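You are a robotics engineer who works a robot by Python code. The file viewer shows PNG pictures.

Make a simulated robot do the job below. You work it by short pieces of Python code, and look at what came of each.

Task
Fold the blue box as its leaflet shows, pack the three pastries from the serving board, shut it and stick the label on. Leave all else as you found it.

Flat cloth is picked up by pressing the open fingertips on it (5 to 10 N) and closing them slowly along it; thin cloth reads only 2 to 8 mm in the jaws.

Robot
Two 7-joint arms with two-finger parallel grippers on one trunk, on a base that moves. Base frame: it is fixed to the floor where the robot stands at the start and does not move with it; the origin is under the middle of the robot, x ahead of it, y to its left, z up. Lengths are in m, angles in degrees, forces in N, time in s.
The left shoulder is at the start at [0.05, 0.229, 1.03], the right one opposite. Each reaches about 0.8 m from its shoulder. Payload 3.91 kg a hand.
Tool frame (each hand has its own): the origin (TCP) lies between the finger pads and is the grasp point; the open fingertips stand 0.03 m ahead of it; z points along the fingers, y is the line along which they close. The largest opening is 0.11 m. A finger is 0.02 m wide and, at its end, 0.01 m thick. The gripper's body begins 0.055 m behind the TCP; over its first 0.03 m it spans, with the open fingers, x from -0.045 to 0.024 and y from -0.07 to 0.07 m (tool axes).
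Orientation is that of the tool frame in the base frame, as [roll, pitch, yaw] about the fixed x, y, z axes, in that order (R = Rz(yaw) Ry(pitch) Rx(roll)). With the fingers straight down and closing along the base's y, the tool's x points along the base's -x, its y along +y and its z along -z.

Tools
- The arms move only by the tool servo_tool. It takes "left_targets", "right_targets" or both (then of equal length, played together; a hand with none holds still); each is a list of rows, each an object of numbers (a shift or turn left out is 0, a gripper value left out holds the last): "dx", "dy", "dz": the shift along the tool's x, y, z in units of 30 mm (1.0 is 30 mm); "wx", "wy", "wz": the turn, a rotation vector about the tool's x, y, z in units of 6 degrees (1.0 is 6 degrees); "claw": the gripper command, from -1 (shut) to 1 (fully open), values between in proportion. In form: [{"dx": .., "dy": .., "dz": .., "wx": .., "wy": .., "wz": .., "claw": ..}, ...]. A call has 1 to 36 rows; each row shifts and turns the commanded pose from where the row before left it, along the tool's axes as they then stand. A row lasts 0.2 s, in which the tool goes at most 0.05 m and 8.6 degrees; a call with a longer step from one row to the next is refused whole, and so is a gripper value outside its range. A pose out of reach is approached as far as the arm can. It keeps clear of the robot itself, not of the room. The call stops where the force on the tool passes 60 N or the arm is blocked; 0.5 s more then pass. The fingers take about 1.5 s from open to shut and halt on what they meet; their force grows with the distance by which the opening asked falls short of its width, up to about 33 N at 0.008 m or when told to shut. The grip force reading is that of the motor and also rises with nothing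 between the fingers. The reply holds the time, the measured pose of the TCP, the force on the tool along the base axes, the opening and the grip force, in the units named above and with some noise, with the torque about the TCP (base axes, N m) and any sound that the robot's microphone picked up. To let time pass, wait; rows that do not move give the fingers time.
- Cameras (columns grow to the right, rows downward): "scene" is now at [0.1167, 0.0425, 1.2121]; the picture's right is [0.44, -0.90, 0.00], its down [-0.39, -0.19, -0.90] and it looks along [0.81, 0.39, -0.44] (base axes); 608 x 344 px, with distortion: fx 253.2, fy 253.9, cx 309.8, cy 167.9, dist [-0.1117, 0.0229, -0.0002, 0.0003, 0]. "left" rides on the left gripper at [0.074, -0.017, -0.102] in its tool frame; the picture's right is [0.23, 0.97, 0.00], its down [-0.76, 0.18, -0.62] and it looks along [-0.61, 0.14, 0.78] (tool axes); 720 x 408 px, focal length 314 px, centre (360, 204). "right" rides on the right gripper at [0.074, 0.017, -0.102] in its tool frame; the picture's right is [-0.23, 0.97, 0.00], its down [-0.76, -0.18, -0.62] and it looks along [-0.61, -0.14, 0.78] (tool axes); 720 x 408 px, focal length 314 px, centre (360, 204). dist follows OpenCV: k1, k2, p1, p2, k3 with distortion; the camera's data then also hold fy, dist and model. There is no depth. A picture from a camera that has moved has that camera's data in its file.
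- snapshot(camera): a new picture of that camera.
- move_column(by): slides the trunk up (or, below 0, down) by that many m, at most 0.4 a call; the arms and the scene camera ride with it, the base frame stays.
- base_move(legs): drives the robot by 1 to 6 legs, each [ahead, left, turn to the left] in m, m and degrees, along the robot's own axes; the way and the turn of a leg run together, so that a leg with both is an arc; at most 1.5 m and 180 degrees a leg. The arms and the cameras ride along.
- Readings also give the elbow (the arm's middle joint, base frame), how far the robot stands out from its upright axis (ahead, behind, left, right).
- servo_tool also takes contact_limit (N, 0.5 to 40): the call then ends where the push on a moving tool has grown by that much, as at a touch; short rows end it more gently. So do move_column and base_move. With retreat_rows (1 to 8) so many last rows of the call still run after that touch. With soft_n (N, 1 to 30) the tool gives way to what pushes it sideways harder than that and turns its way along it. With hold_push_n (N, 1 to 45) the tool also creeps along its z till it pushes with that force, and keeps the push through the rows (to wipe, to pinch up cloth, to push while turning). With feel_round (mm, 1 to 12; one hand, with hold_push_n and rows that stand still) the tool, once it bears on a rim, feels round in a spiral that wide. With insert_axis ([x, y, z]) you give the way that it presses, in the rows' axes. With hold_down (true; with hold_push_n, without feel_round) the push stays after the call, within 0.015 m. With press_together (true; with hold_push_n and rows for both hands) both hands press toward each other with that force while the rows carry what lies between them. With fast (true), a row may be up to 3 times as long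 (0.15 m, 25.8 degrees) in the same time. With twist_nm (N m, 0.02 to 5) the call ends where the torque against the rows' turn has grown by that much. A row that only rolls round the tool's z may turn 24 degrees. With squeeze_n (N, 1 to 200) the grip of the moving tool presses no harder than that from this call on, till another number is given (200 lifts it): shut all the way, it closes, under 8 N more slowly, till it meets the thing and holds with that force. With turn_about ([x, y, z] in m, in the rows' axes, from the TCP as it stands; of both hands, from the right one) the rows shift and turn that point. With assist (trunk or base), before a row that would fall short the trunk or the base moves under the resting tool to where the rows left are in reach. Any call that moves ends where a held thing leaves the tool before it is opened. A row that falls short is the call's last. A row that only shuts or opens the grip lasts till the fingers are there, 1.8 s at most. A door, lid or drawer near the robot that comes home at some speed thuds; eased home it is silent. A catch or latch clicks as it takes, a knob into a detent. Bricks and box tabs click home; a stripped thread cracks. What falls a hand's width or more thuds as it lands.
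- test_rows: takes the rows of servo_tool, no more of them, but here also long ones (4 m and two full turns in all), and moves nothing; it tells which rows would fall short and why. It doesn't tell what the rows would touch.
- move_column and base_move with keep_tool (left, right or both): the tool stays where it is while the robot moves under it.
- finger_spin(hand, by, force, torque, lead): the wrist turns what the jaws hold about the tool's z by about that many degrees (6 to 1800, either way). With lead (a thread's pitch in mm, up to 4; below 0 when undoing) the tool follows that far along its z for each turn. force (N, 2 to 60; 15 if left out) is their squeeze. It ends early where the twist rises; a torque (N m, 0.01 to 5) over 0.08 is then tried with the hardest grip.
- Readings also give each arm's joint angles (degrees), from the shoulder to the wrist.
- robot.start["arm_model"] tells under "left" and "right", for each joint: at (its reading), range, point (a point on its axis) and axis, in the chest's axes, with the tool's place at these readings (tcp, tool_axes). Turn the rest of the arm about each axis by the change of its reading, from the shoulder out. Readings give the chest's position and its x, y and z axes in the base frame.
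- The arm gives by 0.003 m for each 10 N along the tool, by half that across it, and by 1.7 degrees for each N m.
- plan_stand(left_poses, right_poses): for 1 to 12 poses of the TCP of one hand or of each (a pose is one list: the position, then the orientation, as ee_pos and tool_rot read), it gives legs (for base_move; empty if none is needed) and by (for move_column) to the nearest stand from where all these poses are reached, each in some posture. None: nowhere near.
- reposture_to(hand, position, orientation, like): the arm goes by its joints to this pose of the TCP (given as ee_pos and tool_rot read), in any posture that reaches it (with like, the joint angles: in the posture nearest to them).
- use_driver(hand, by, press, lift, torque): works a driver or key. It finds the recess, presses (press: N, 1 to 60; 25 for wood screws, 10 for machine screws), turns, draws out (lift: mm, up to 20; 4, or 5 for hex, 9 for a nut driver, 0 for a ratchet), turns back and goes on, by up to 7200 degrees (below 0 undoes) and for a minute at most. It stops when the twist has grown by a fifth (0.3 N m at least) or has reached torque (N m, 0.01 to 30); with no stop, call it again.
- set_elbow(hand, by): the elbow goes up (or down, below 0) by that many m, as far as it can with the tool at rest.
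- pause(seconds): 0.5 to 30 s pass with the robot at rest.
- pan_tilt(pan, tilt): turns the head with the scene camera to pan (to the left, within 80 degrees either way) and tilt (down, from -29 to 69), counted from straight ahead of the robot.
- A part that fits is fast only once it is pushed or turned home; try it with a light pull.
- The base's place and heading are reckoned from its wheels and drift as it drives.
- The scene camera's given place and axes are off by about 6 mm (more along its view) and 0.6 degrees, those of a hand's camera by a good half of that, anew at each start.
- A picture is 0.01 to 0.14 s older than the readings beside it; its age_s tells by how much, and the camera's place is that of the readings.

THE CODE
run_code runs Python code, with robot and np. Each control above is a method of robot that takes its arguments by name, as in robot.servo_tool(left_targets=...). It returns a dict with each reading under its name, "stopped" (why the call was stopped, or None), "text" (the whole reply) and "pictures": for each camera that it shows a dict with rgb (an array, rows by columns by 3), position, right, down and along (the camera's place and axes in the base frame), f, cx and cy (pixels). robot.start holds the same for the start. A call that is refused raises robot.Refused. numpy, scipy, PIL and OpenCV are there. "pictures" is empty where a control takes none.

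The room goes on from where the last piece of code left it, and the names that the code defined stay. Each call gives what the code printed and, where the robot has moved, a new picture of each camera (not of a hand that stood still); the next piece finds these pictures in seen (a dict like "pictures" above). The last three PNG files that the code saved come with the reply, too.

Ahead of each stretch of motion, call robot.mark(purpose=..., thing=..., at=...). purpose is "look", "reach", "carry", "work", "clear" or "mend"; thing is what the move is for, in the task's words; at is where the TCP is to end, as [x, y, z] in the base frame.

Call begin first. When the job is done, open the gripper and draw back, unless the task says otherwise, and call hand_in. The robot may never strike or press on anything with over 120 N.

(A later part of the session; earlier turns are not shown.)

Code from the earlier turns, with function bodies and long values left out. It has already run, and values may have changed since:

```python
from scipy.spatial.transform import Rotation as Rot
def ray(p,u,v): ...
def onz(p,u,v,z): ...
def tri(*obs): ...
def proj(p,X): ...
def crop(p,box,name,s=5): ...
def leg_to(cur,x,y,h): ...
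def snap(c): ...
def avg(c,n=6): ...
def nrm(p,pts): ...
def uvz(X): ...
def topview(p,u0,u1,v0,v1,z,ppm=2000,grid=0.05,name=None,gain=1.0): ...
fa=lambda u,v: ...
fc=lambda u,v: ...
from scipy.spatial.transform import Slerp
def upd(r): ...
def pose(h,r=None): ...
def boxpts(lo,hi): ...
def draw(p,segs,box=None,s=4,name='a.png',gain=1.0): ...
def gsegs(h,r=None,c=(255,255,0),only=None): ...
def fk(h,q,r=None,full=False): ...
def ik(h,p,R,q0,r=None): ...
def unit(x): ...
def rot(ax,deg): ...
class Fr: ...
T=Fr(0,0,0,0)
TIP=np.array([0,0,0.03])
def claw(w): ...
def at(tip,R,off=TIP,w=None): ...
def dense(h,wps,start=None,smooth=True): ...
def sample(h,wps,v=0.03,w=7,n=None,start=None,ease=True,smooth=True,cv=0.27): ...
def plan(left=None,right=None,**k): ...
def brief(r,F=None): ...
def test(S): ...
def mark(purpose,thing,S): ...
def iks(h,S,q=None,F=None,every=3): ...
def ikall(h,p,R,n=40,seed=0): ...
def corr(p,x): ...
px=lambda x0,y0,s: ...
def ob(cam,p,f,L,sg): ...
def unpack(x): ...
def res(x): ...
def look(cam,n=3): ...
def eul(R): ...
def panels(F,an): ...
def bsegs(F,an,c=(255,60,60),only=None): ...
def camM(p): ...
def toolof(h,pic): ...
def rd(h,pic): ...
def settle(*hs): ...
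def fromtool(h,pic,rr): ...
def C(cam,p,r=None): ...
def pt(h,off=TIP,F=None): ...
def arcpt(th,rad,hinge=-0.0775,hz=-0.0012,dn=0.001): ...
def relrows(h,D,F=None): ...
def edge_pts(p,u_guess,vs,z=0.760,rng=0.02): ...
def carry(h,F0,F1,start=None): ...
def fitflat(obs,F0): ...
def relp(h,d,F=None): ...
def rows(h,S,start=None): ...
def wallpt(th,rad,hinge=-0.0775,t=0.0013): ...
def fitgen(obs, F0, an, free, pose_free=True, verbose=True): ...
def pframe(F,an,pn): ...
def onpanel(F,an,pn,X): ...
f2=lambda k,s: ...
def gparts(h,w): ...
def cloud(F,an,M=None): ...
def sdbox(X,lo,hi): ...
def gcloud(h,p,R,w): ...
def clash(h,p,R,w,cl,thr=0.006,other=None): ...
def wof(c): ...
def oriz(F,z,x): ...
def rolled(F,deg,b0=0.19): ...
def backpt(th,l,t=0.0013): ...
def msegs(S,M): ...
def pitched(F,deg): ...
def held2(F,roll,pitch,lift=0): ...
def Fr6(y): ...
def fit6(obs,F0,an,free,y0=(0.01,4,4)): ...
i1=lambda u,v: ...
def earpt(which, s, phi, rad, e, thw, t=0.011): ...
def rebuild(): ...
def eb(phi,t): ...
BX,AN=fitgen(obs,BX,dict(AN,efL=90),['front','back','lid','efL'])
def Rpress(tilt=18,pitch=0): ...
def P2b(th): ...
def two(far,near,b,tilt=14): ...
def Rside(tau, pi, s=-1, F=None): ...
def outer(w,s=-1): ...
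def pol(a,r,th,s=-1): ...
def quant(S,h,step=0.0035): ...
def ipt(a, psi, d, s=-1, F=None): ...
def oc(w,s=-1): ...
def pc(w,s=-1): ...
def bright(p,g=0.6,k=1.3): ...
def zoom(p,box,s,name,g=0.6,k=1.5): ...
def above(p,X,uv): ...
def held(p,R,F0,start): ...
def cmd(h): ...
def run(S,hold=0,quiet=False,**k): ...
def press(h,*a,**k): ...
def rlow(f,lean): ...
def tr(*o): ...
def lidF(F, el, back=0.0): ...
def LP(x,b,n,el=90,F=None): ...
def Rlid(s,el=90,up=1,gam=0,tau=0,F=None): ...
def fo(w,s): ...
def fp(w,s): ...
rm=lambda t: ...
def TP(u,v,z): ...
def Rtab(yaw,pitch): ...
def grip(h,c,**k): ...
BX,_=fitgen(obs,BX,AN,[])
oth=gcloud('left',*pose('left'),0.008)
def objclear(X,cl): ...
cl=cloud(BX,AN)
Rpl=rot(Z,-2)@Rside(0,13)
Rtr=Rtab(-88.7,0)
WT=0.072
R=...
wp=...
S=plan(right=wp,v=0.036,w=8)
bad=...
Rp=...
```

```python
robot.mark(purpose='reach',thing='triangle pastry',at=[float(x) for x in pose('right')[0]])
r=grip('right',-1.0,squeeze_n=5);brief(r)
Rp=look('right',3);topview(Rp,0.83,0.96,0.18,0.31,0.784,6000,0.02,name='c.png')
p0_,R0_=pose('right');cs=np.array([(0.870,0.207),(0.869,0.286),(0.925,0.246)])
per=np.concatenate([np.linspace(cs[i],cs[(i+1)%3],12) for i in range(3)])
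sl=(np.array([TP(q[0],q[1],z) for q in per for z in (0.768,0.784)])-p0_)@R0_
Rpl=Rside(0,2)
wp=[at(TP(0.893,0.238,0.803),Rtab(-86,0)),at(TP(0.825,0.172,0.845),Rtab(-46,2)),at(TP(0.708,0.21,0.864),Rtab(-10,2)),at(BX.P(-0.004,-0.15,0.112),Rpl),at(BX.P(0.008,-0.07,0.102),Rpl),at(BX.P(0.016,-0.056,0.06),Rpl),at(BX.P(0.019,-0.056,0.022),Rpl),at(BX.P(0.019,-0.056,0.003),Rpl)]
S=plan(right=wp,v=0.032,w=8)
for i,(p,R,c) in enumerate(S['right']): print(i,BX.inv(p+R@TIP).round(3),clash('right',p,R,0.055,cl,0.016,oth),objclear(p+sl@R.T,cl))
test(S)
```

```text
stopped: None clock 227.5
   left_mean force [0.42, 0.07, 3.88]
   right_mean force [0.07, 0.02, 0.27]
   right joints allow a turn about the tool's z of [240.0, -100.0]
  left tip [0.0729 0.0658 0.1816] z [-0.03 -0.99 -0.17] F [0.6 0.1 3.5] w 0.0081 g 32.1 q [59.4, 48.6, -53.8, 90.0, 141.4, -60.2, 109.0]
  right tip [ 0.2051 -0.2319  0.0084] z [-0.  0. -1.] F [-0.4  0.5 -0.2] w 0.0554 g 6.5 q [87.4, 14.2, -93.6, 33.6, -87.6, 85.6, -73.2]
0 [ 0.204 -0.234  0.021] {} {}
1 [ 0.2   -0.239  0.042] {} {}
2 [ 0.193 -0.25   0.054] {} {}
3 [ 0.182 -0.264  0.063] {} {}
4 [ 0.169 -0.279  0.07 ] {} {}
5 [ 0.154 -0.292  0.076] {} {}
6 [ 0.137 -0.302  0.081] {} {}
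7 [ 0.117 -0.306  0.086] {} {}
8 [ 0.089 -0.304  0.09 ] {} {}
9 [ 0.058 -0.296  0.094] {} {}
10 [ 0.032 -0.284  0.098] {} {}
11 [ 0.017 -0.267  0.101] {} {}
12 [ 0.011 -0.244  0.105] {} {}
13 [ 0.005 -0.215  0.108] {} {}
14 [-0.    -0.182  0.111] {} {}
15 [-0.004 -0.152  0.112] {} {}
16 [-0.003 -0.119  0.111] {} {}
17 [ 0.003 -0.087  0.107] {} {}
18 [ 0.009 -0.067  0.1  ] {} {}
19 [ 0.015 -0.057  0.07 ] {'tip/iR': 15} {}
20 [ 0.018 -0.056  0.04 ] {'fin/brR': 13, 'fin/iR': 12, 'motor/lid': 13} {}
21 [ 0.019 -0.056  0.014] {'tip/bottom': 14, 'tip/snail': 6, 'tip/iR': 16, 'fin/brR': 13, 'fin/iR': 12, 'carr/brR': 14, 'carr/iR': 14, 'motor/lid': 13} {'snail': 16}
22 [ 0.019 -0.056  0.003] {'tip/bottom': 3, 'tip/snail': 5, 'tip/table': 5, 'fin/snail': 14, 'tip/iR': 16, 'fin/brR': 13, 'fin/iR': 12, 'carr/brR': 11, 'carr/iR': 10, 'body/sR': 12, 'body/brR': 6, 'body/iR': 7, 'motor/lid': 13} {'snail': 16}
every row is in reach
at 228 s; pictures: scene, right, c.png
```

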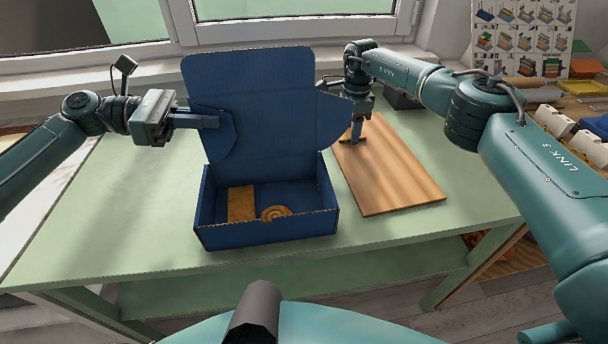

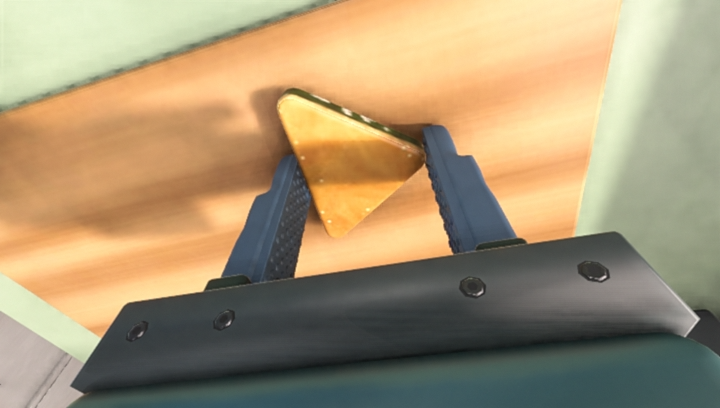

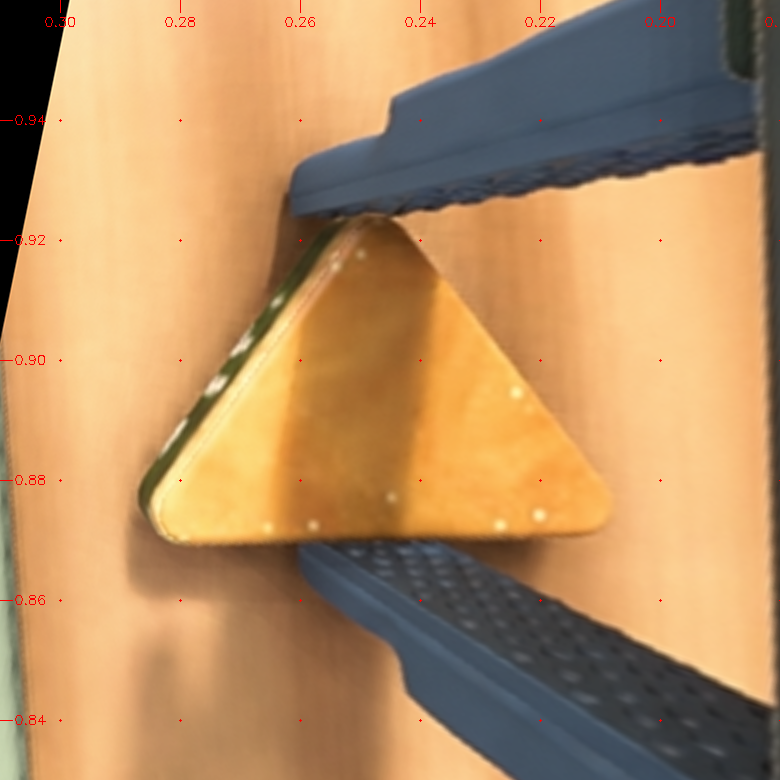

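```python
wp[-2]=at(BX.P(0.021,-0.057,0.022),Rpl);wp[-1]=at(BX.P(0.022,-0.057,0.0036),Rpl)
S=plan(right=wp,v=0.032,w=8);mark('carry','triangle pastry',S);r=run(S)
Rp=look('right',3);draw(bright(Rp),[],(0,0,720,408),2,'b.png')
```

```text
stopped: None clock 232.5
   right joints allow a turn about the tool's z of [280.0, -60.0]
  left tip [0.073  0.0658 0.1816] z [-0.02 -0.99 -0.17] F [ 0.2 -0.4  3.5] w 0.0081 g 32.5 q [59.5, 48.6, -53.8, 90.0, 141.4, -60.2, 109.1]
  right tip [ 0.0234 -0.0582  0.0043] z [ 0.03 -0.01 -1.  ] F [-0.2 -0.2 -0.1] w 0.0554 g 7.1 q [90.4, 19.8, -98.0, 94.0, -92.1, 81.8, -107.3]
at 233 s; pictures: scene, right, b.png
```

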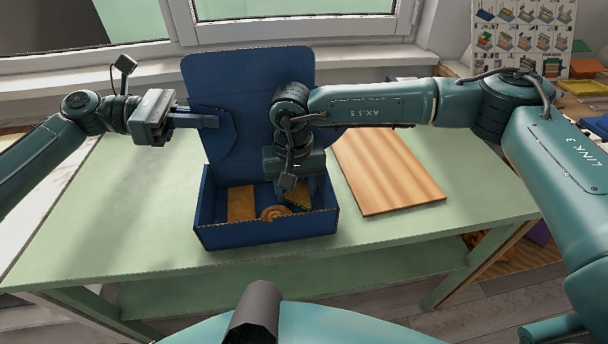

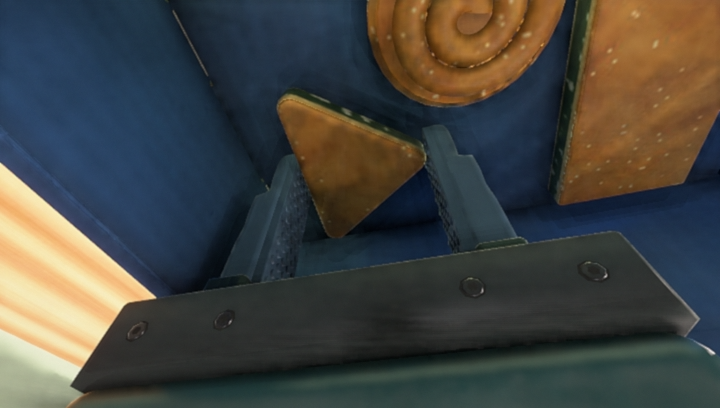

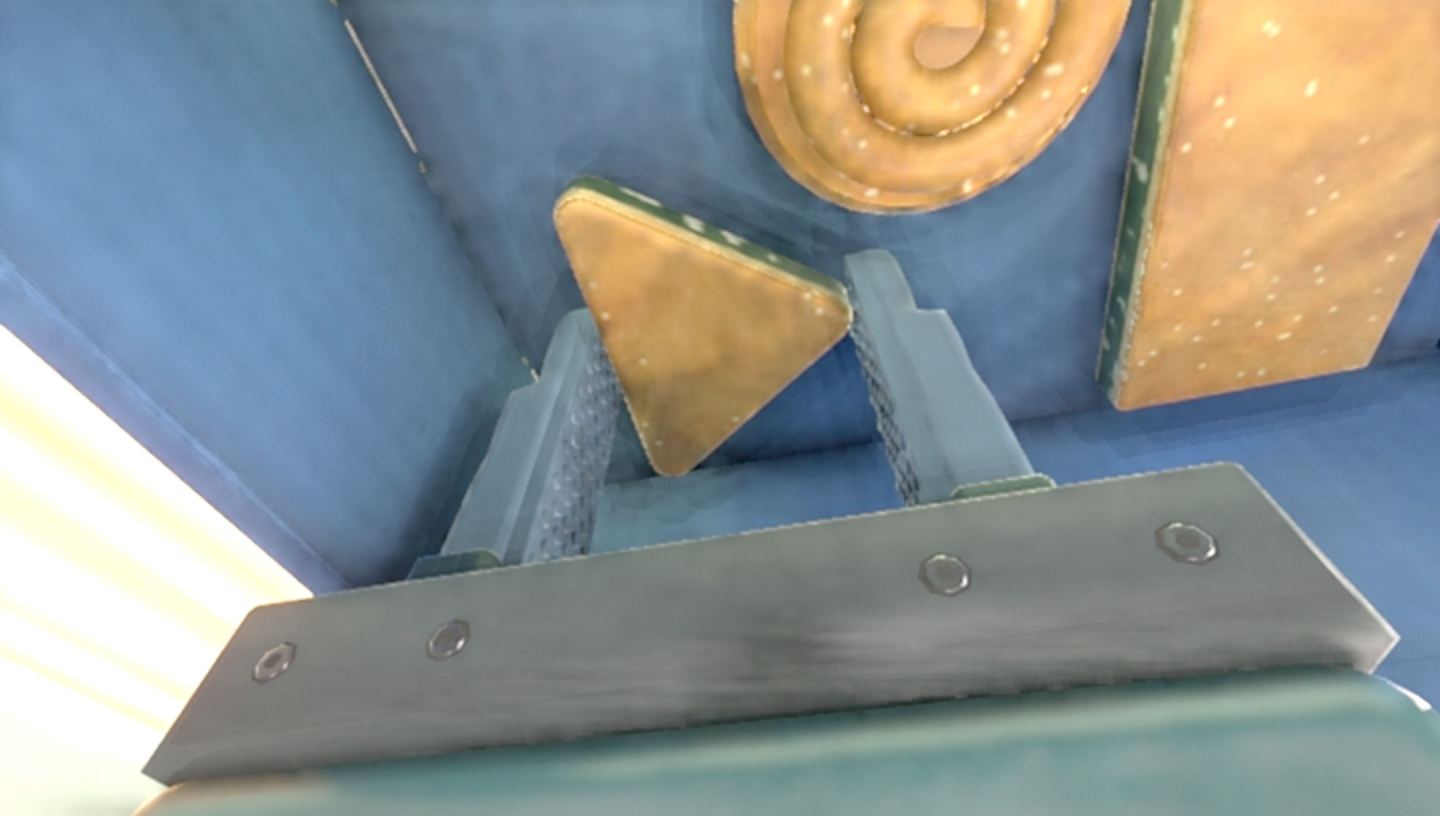

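```python
p,R=pose('right');robot.mark(purpose='clear',thing='triangle pastry',at=[float(x) for x in p])
r=grip('right',claw(0.064),squeeze_n=200);print(r['right_width'])
R2=Rlid(-1,90,1,10);WF=0.064
Rm=Slerp([0,1],Rot.from_matrix([Rpl,R2]));rm=lambda t:Rm(t).as_matrix()
wp=[at(BX.P(0.016,-0.057,0.05),Rpl),at(BX.P(0.004,-0.075,0.108),rm(0.05)),at(BX.P(0.0,-0.16,0.135),rm(0.25)),at(BX.P(0.04,-0.225,0.15),rm(0.58)),at(BX.P(0.10,-0.22,0.162),rm(0.9)),at(LP(0.093,-0.195,-0.016),R2,fo(WF,-1)),at(LP(0.093,-0.161,-0.010),R2,fo(WF,-1))]
S=plan(right=wp,v=0.035,w=8)
for i,(p,R,c) in enumerate(S['right']): print(i,BX.inv(p+R@TIP).round(3),clash('right',p,R,WF,cl,0.016,oth))
iks('right',S['right']);test(S)
```

```text
0.0643
0 [ 0.021 -0.057  0.017] {'tip/snail': 7, 'tip/iR': 10, 'fin/ebR': 15, 'fin/brR': 8, 'fin/iR': 7, 'carr/brR': 13, 'carr/iR': 14, 'motor/lid': 11}
1 [ 0.017 -0.057  0.044] {'tip/iR': 11, 'fin/ebR': 15, 'fin/brR': 8, 'fin/iR': 7, 'motor/lid': 14}
2 [ 0.011 -0.061  0.078] {'tip/brR': 7, 'tip/iR': 6}
3 [ 0.005 -0.073  0.106] {}
4 [-0.    -0.093  0.118] {'motor/lid': 15, 'motor/tuck': 11, 'wrist/tuck': 15}
5 [-0.003 -0.124  0.128] {'motor/lid': 14, 'motor/tuck': 16, 'motor/dR': 10}
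6 [-0.001 -0.154  0.134] {'motor/dR': 6}
7 [ 0.004 -0.172  0.137] {'carr/dR': 16}
8 [ 0.011 -0.189  0.14 ] {'fin/dR': 12}
9 [ 0.019 -0.204  0.143] {'tip/dR': 14, 'fin/dR': 11}
10 [ 0.028 -0.216  0.146] {'tip/dR': 14}
11 [ 0.036 -0.223  0.149] {}
12 [ 0.044 -0.226  0.151] {}
13 [ 0.053 -0.227  0.153] {}
14 [ 0.063 -0.227  0.156] {}
15 [ 0.076 -0.226  0.158] {}
16 [ 0.091 -0.223  0.161] {}
17 [ 0.109 -0.216  0.164] {}
18 [ 0.134 -0.198  0.168] {}
19 [ 0.133 -0.175  0.168] {}
20 [ 0.13  -0.161  0.168] {'tip/dR': 15, 'fin/dR': 14}
0 [  92.   20.  -97.   95.  -91.   83. -107.] err 0.0 0.0 elbow [0.6  0.14 1.03]
3 [  99.   25.  -90.   98.  -80.   90. -105.] err 0.0 0.0 elbow [0.59 0.11 1.07]
6 [  96.   42.  -85.   97.  -66.   92. -107.] err 0.0 0.0 elbow [0.54 0.03 1.06]
9 [  92.   49.  -82.   85.  -54.   94. -110.] err 0.0 0.0 elbow [0.52 0.01 1.04]
12 [  87.   51.  -80.   73.  -43.   94. -106.] err 0.0 0.0 elbow [0.51 0.   1.02]
15 [ 81.  50. -78.  65. -31.  90. -99.] err 0.0 0.0 elbow [0.51 0.   1.  ]
18 [ 77.  44. -76.  56. -21.  81. -90.] err 0.0 0.0 elbow [0.53 0.03 0.98]
20 [ 76.  44. -76.  63. -21.  73. -88.] err 0.0 0.0 elbow [0.53 0.03 0.98]
every row is in reach
at 233 s; pictures: scene, right
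```

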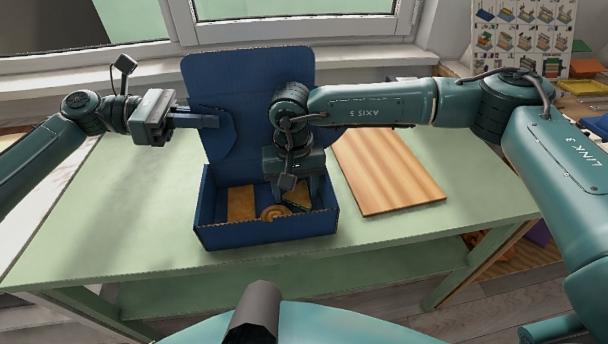

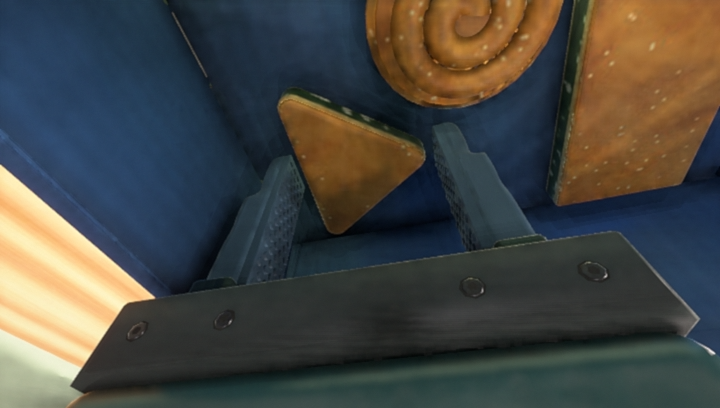

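```python
wp=[at(BX.P(0.014,-0.056,0.05),Rpl),at(BX.P(-0.004,-0.062,0.108),rm(0.03)),at(BX.P(-0.015,-0.16,0.138),rm(0.24)),at(BX.P(0.032,-0.23,0.15),rm(0.58)),at(BX.P(0.10,-0.222,0.162),rm(0.9)),at(LP(0.093,-0.195,-0.014),R2,fo(WF,-1)),at(LP(0.093,-0.160,-0.006),R2,fo(WF,-1))]
S=plan(right=wp,v=0.035,w=8)
for i,(p,R,c) in enumerate(S['right']):
    o=clash('right',p,R,WF,cl,0.014,oth)
    if o: print(i,o)
mark('reach','right dust flap of the blue box',S);r=run(S)
Rp=look('right',4);draw(bright(Rp,0.8,1.1),bsegs(BX,AN)+gsegs('right'),(0,0,720,408),2,'b.png')
Sc=look('scene',6);draw(bright(Sc),bsegs(BX,AN),(150,40,440,270),5,'a.png')
```

```text
0 {'tip/snail': 7, 'tip/iR': 10, 'fin/brR': 8, 'fin/iR': 6, 'carr/brR': 13, 'carr/iR': 14, 'motor/lid': 11}
1 {'tip/iR': 12, 'fin/brR': 9, 'fin/iR': 8}
2 {'tip/brR': 11, 'tip/iR': 9}
20 {'tip/dR': 11, 'fin/dR': 10}
stopped: None clock 237.8
   right joints allow a turn about the tool's z of [290.0, -90.0]
  left tip [0.073  0.0658 0.1817] z [-0.02 -0.99 -0.17] F [ 1.2 -0.1  3.7] w 0.0081 g 32.3 q [59.3, 48.6, -53.8, 90.0, 141.4, -60.2, 109.0]
  right tip [ 0.126  -0.1603  0.1657] z [ 0.    0.99 -0.17] F [-0.7 -1.4  0.3] w 0.0643 g 0.1 q [75.5, 44.1, -75.7, 64.5, -21.0, 72.8, -87.7]
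at 238 s; pictures: scene, right, b.png, a.png
```

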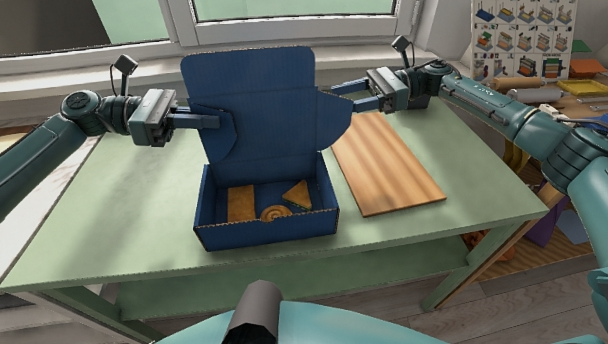

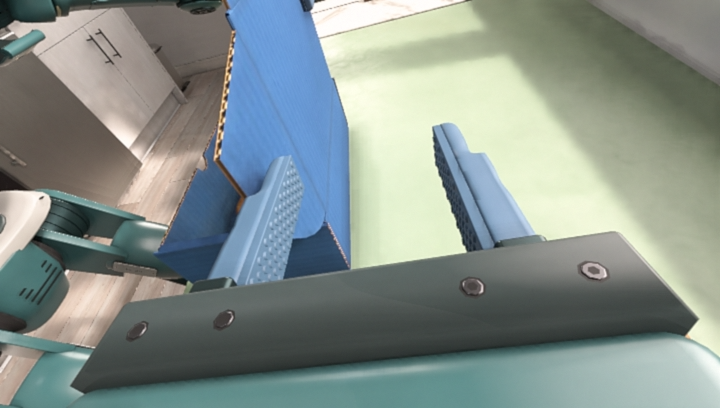

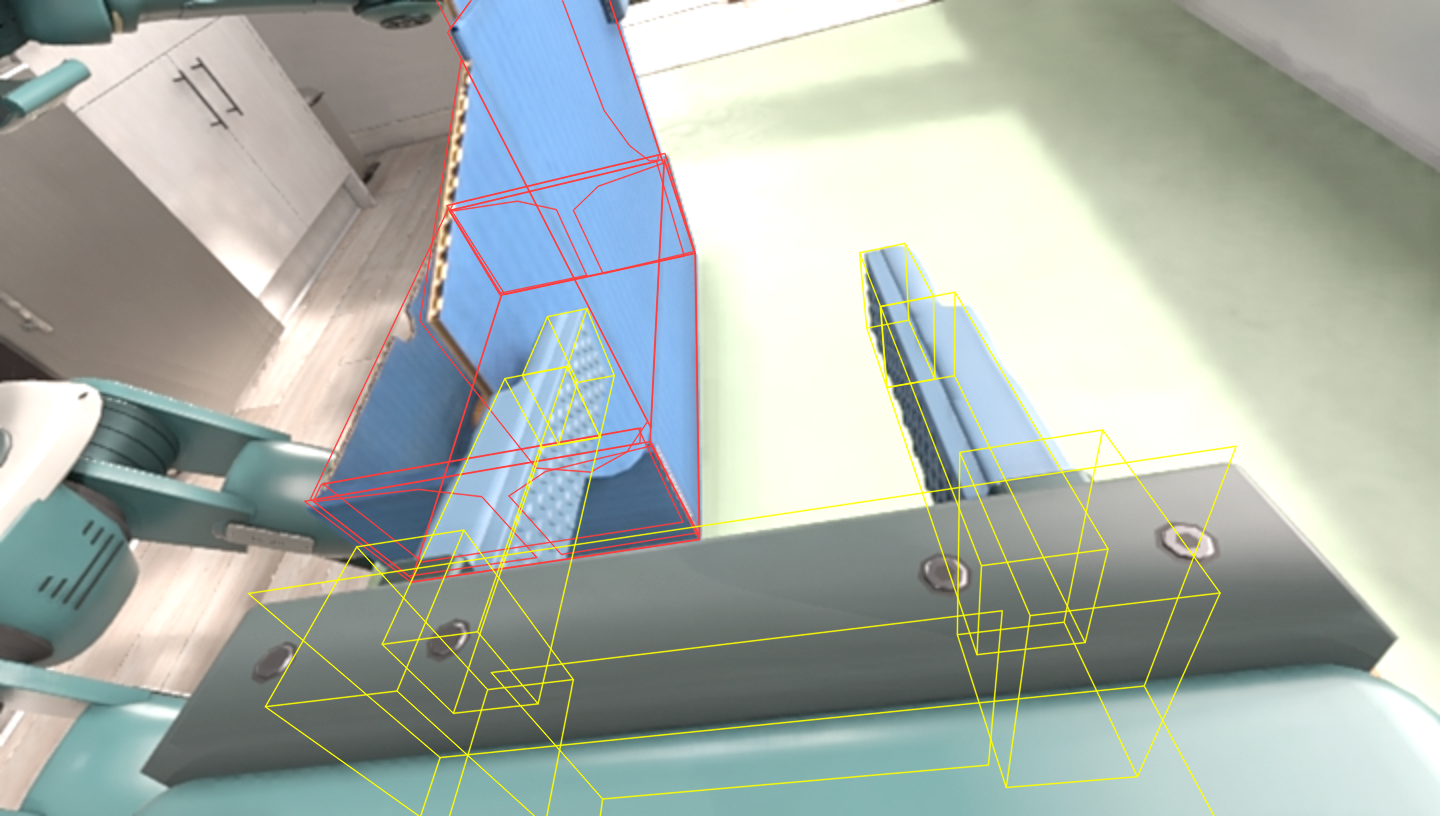

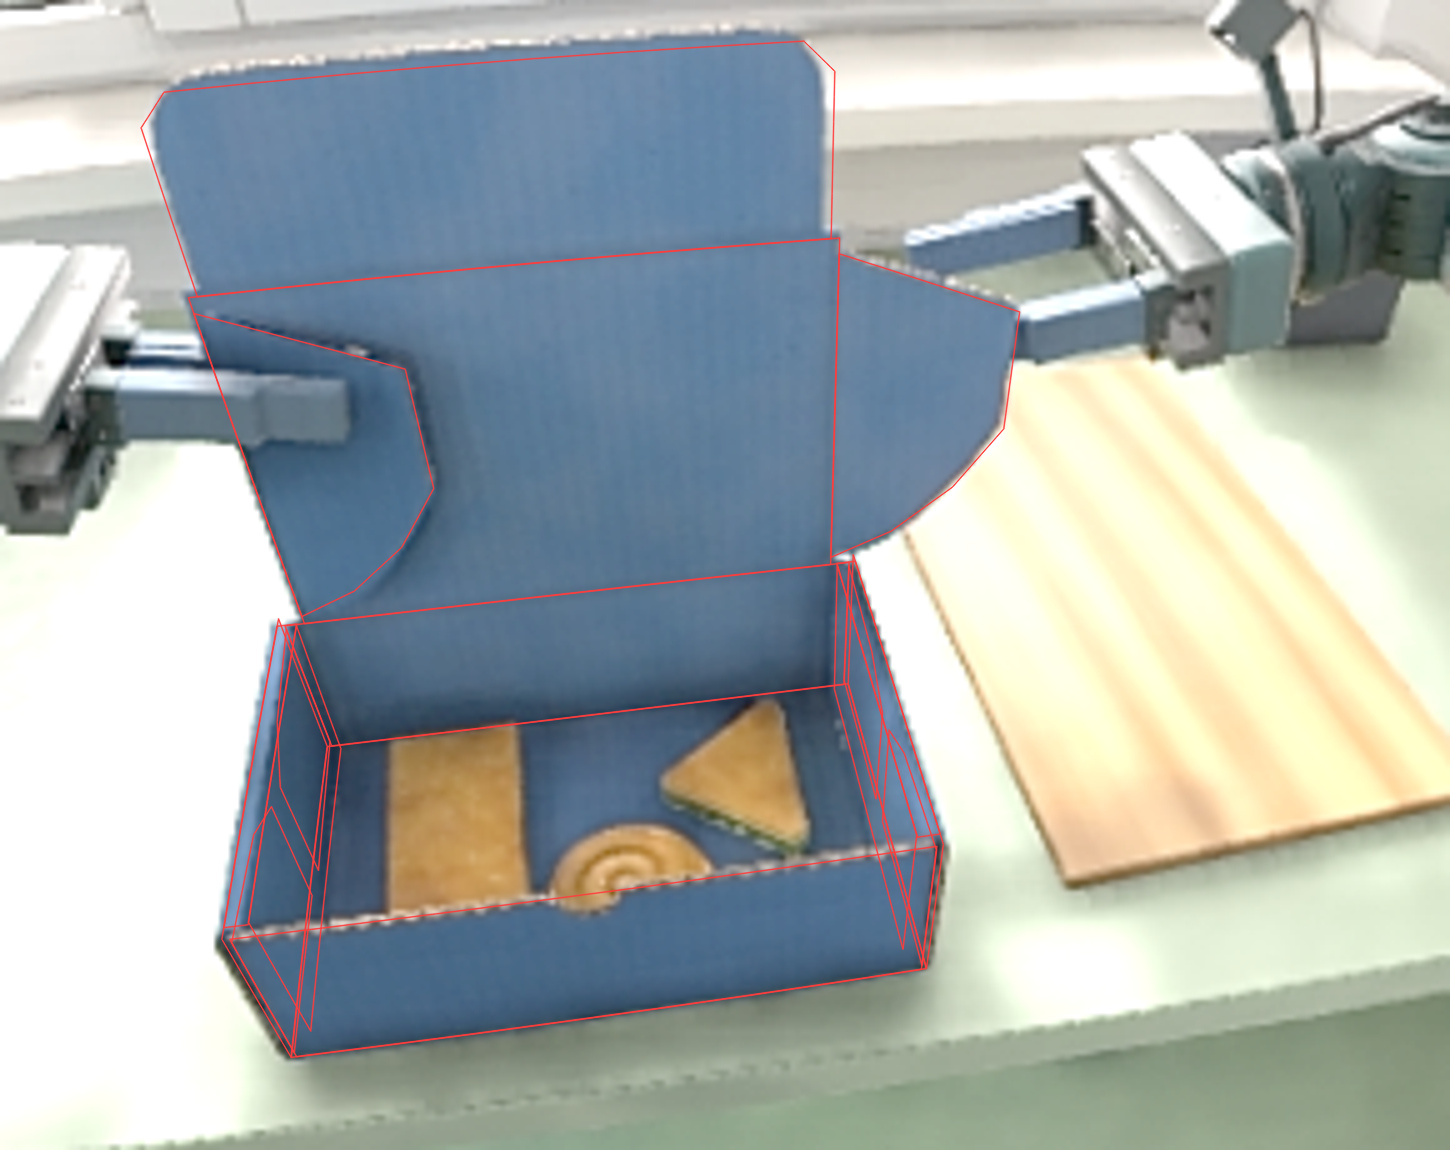

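```python
w0=0.064;W2=0.074
wp=[at(LP(0.093,-0.158,0.008),R2,fo(w0,-1),w0),at(LP(0.093,-0.151,0.037),R2,fo(w0,-1),w0),at(LP(0.095,-0.134,0.056),R2,fo(W2,-1),W2),at(LP(0.098,-0.104,0.059),R2,fo(W2,-1),W2)]
S=plan(right=wp,v=0.014,cv=0.15);S['right']=quant(S['right'],'right')
mark('work','right dust flap of the blue box',S);r=run(S);print(r['left_torque'])
an=dict(AN,dR=100)
Rp=look('right',4);draw(bright(Rp,0.8,1.1),bsegs(BX,an)+gsegs('right'),(0,0,720,408),2,'b.png')
Sc=look('scene',6);draw(bright(Sc),bsegs(BX,an),(150,40,440,270),5,'a.png')
```

```text
stopped: None clock 239.7
   right joints allow a turn about the tool's z of [290.0, -110.0]
  left tip [0.0707 0.0653 0.1818] z [-0.03 -0.99 -0.17] F [-0.9  1.9  4.2] w 0.0082 g 32.4 q [59.7, 48.4, -53.8, 89.8, 141.6, -60.9, 109.2]
  right tip [ 0.0655 -0.1034  0.1754] z [-0.    0.98 -0.18] F [ 0.9 -2.3 -0.9] w 0.0721 g 0.0 q [75.3, 51.4, -77.7, 89.0, -22.0, 56.0, -82.2]
[-0.14, 0.09, -0.31]
at 240 s; pictures: scene, right, b.png, a.png
```

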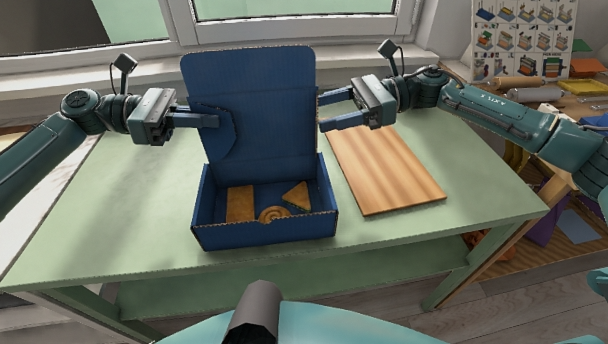

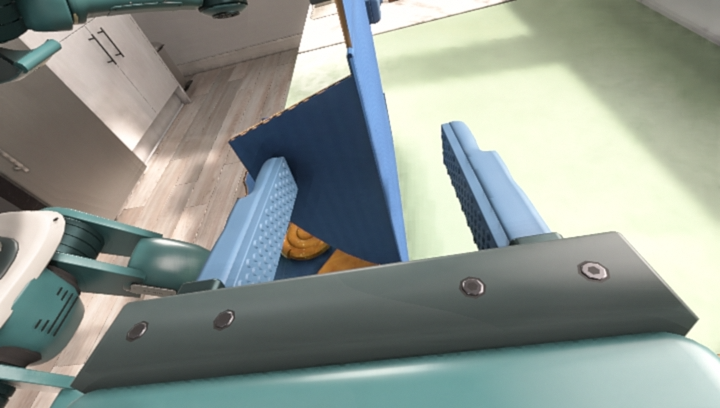

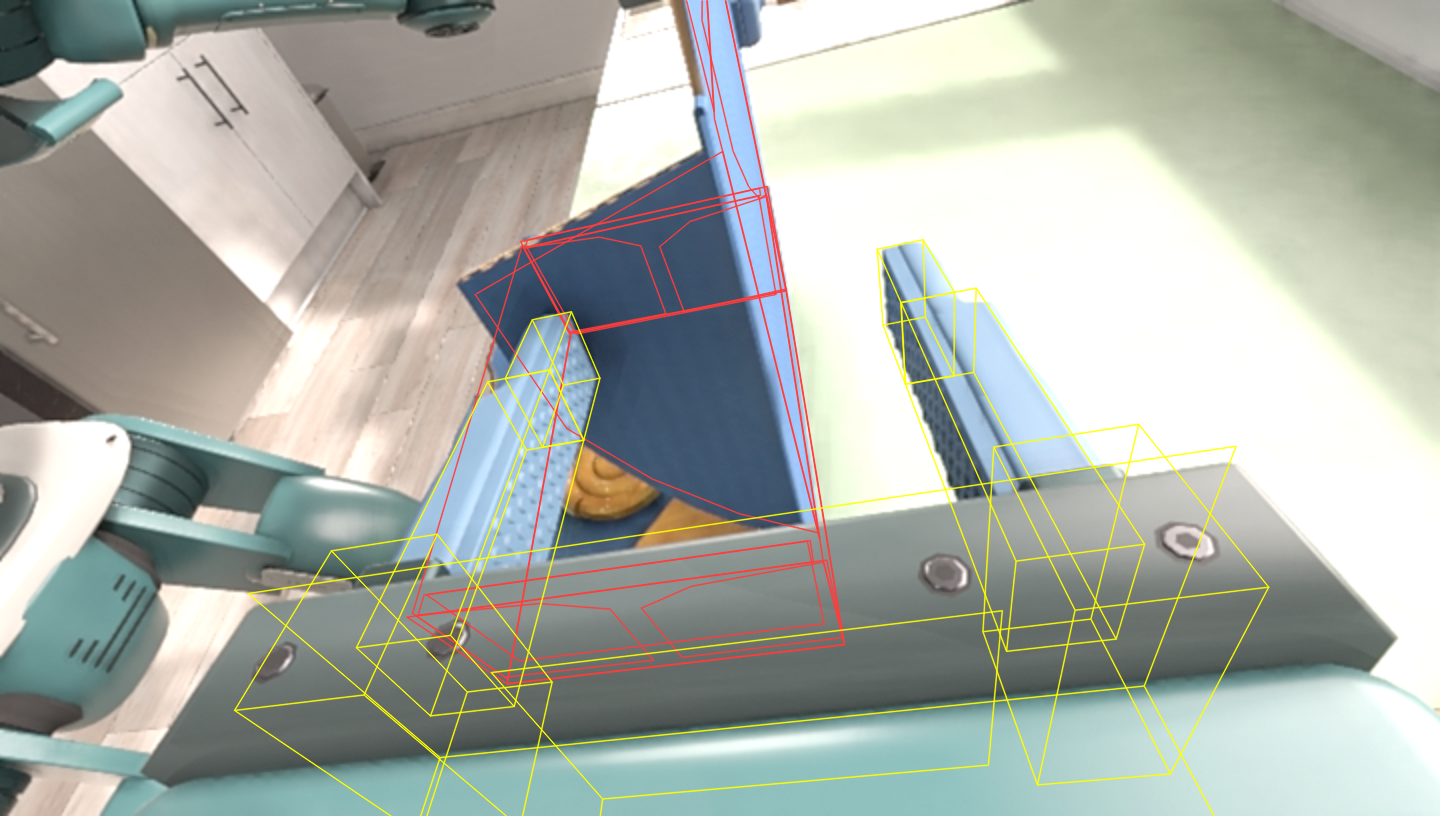

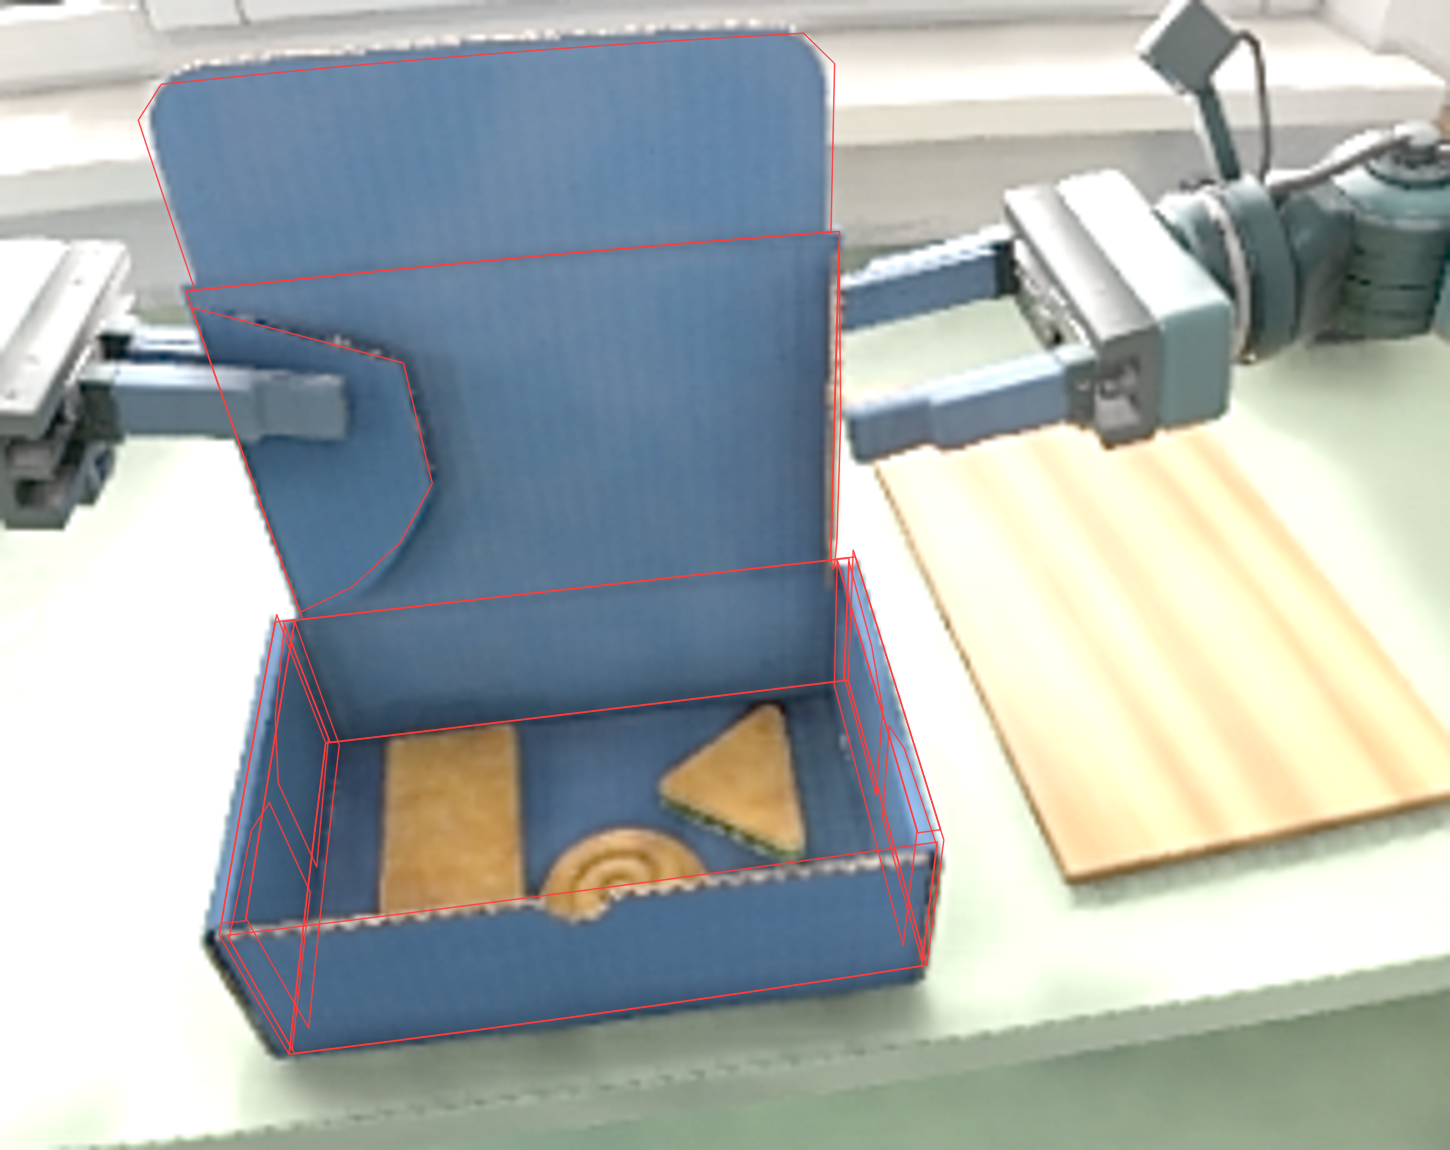

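```python
dn=0.005
wp=[at(LP(0.099,-0.086,0.042+dn),R2,fp(0.052,-1),0.052),at(LP(0.100,-0.071,0.029+dn),R2,fp(0.032,-1),0.032),at(LP(0.100,-0.0635,0.015+dn),R2,fp(0.016,-1),0.016),at(LP(0.100,-0.063,0.003+dn),R2,w=0.001)]
S=plan(right=wp,v=0.012,cv=0.15,ease=False);S['right']=quant(S['right'],'right')
mark('work','right dust flap of the blue box',S);r=run(S,hold=2);print(r['left_torque'],r['right_torque'])
Sc=look('scene',4);draw(bright(Sc),bsegs(BX,dict(AN,dR=173)),(150,40,440,270),5,'a.png')
```

```text
stopped: None clock 242.1
   left_mean force [-0.64, 3.63, 3.54]
   right_mean force [-0.86, -4.43, -0.25]
   right joints allow a turn about the tool's z of [290.0, -110.0]
  left tip [0.0714 0.0663 0.1812] z [-0.03 -0.98 -0.17] F [-2.1  3.   3. ] w 0.0081 g 32.3 q [59.8, 48.6, -53.7, 89.9, 141.7, -60.7, 109.4]
  right tip [ 0.0686 -0.0646  0.1762] z [-0.    0.98 -0.18] F [-0.  -4.1  0.6] w 0.0077 g 30.9 q [77.2, 46.6, -79.8, 88.7, -22.5, 51.5, -81.0]
[-0.05, 0.13, -0.13] [0.06, 0.0, 0.11]
at 242 s; pictures: scene, right, a.png
```

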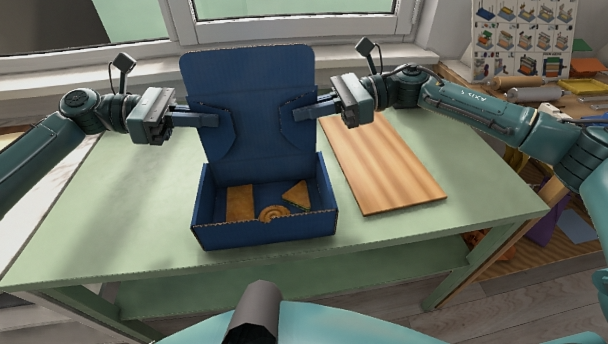

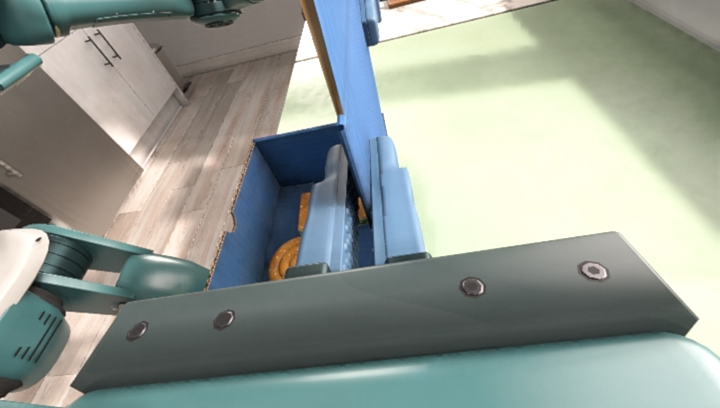

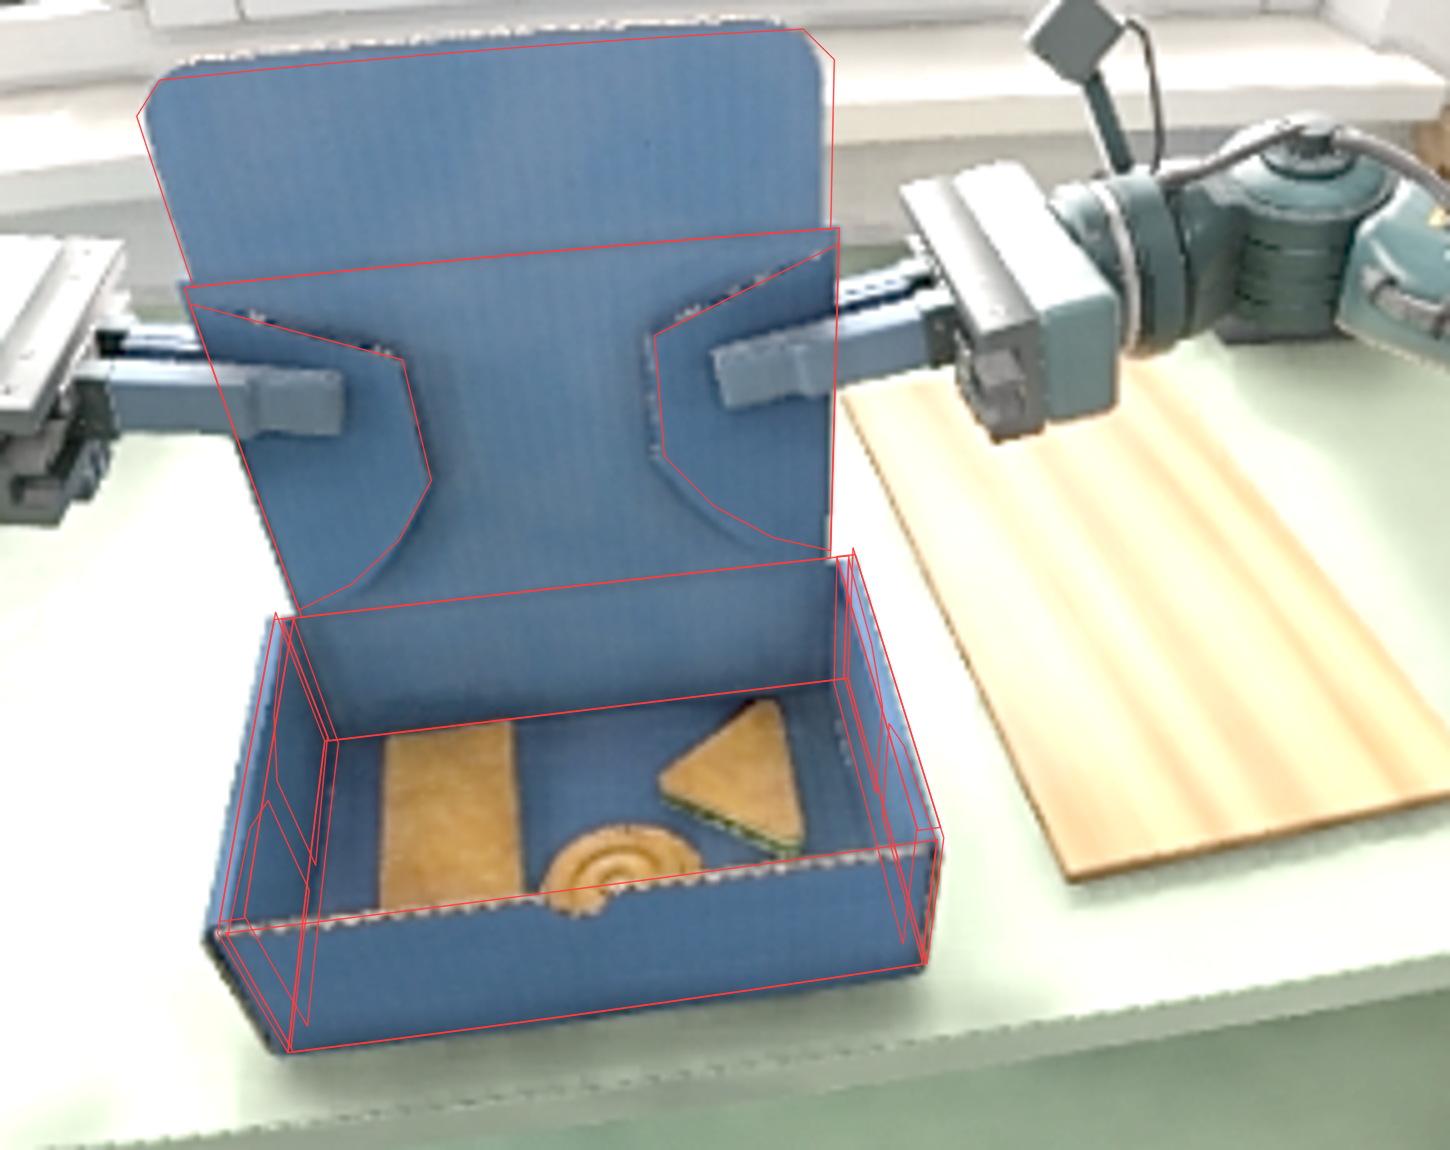

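```python
wp=[at(LP(0.100,-0.066,0.017+dn),R2,fp(0.019,-1),0.019),at(LP(0.100,-0.075,0.031+dn),R2,fp(0.035,-1),0.035),at(LP(0.100,-0.093,0.041+dn),R2,fp(0.048,-1),0.048),at(LP(0.104,-0.128,0.040+dn),R2,fp(0.048,-1),0.048)]
SR=sample('right',wp,v=0.016,cv=0.2,ease=False)
# the fingers lag the arm a little: send each opening one row early
cs_=[s[2] for s in SR];SR=[(*pose('right'),cs_[0])]+[(p,R,cs_[min(i+1,len(cs_)-1)] if i>0 else cs_[0]) for i,(p,R,c) in enumerate(SR)]
SR=[(p,R,c) for (p,R,_),c in zip(SR,[claw(0.011)]+cs_)]
S={'right':quant(SR,'right')};print([round(wof(s[2]),4) for s in S['right']])
mark('clear','right dust flap of the blue box',S);r=run(S)
an=dict(AN,dR=93)
Rp=look('right',4);draw(bright(Rp,0.8,1.1),bsegs(BX,an),(0,0,720,408),2,'b.png')
Sc=look('scene',8);draw(bright(Sc),[],(170,35,350,260),6,'a.png')
```

```text
[0.011, 0.011, 0.0214, 0.0315, 0.0417, 0.048, 0.048, 0.048]
stopped: None clock 244.0
   right joints allow a turn about the tool's z of [290.0, -110.0]
  left tip [0.0717 0.0658 0.181 ] z [-0.03 -0.99 -0.17] F [ 0.6 -0.7  3.1] w 0.0081 g 32.1 q [59.8, 48.6, -53.8, 90.1, 141.5, -60.3, 109.5]
  right tip [ 0.0578 -0.1283  0.1822] z [-0.    0.98 -0.18] F [-0.2  1.1 -0.3] w 0.0483 g 0.0 q [75.4, 54.9, -76.9, 89.7, -21.0, 58.8, -82.7]
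at 244 s; pictures: scene, right, b.png, a.png
```

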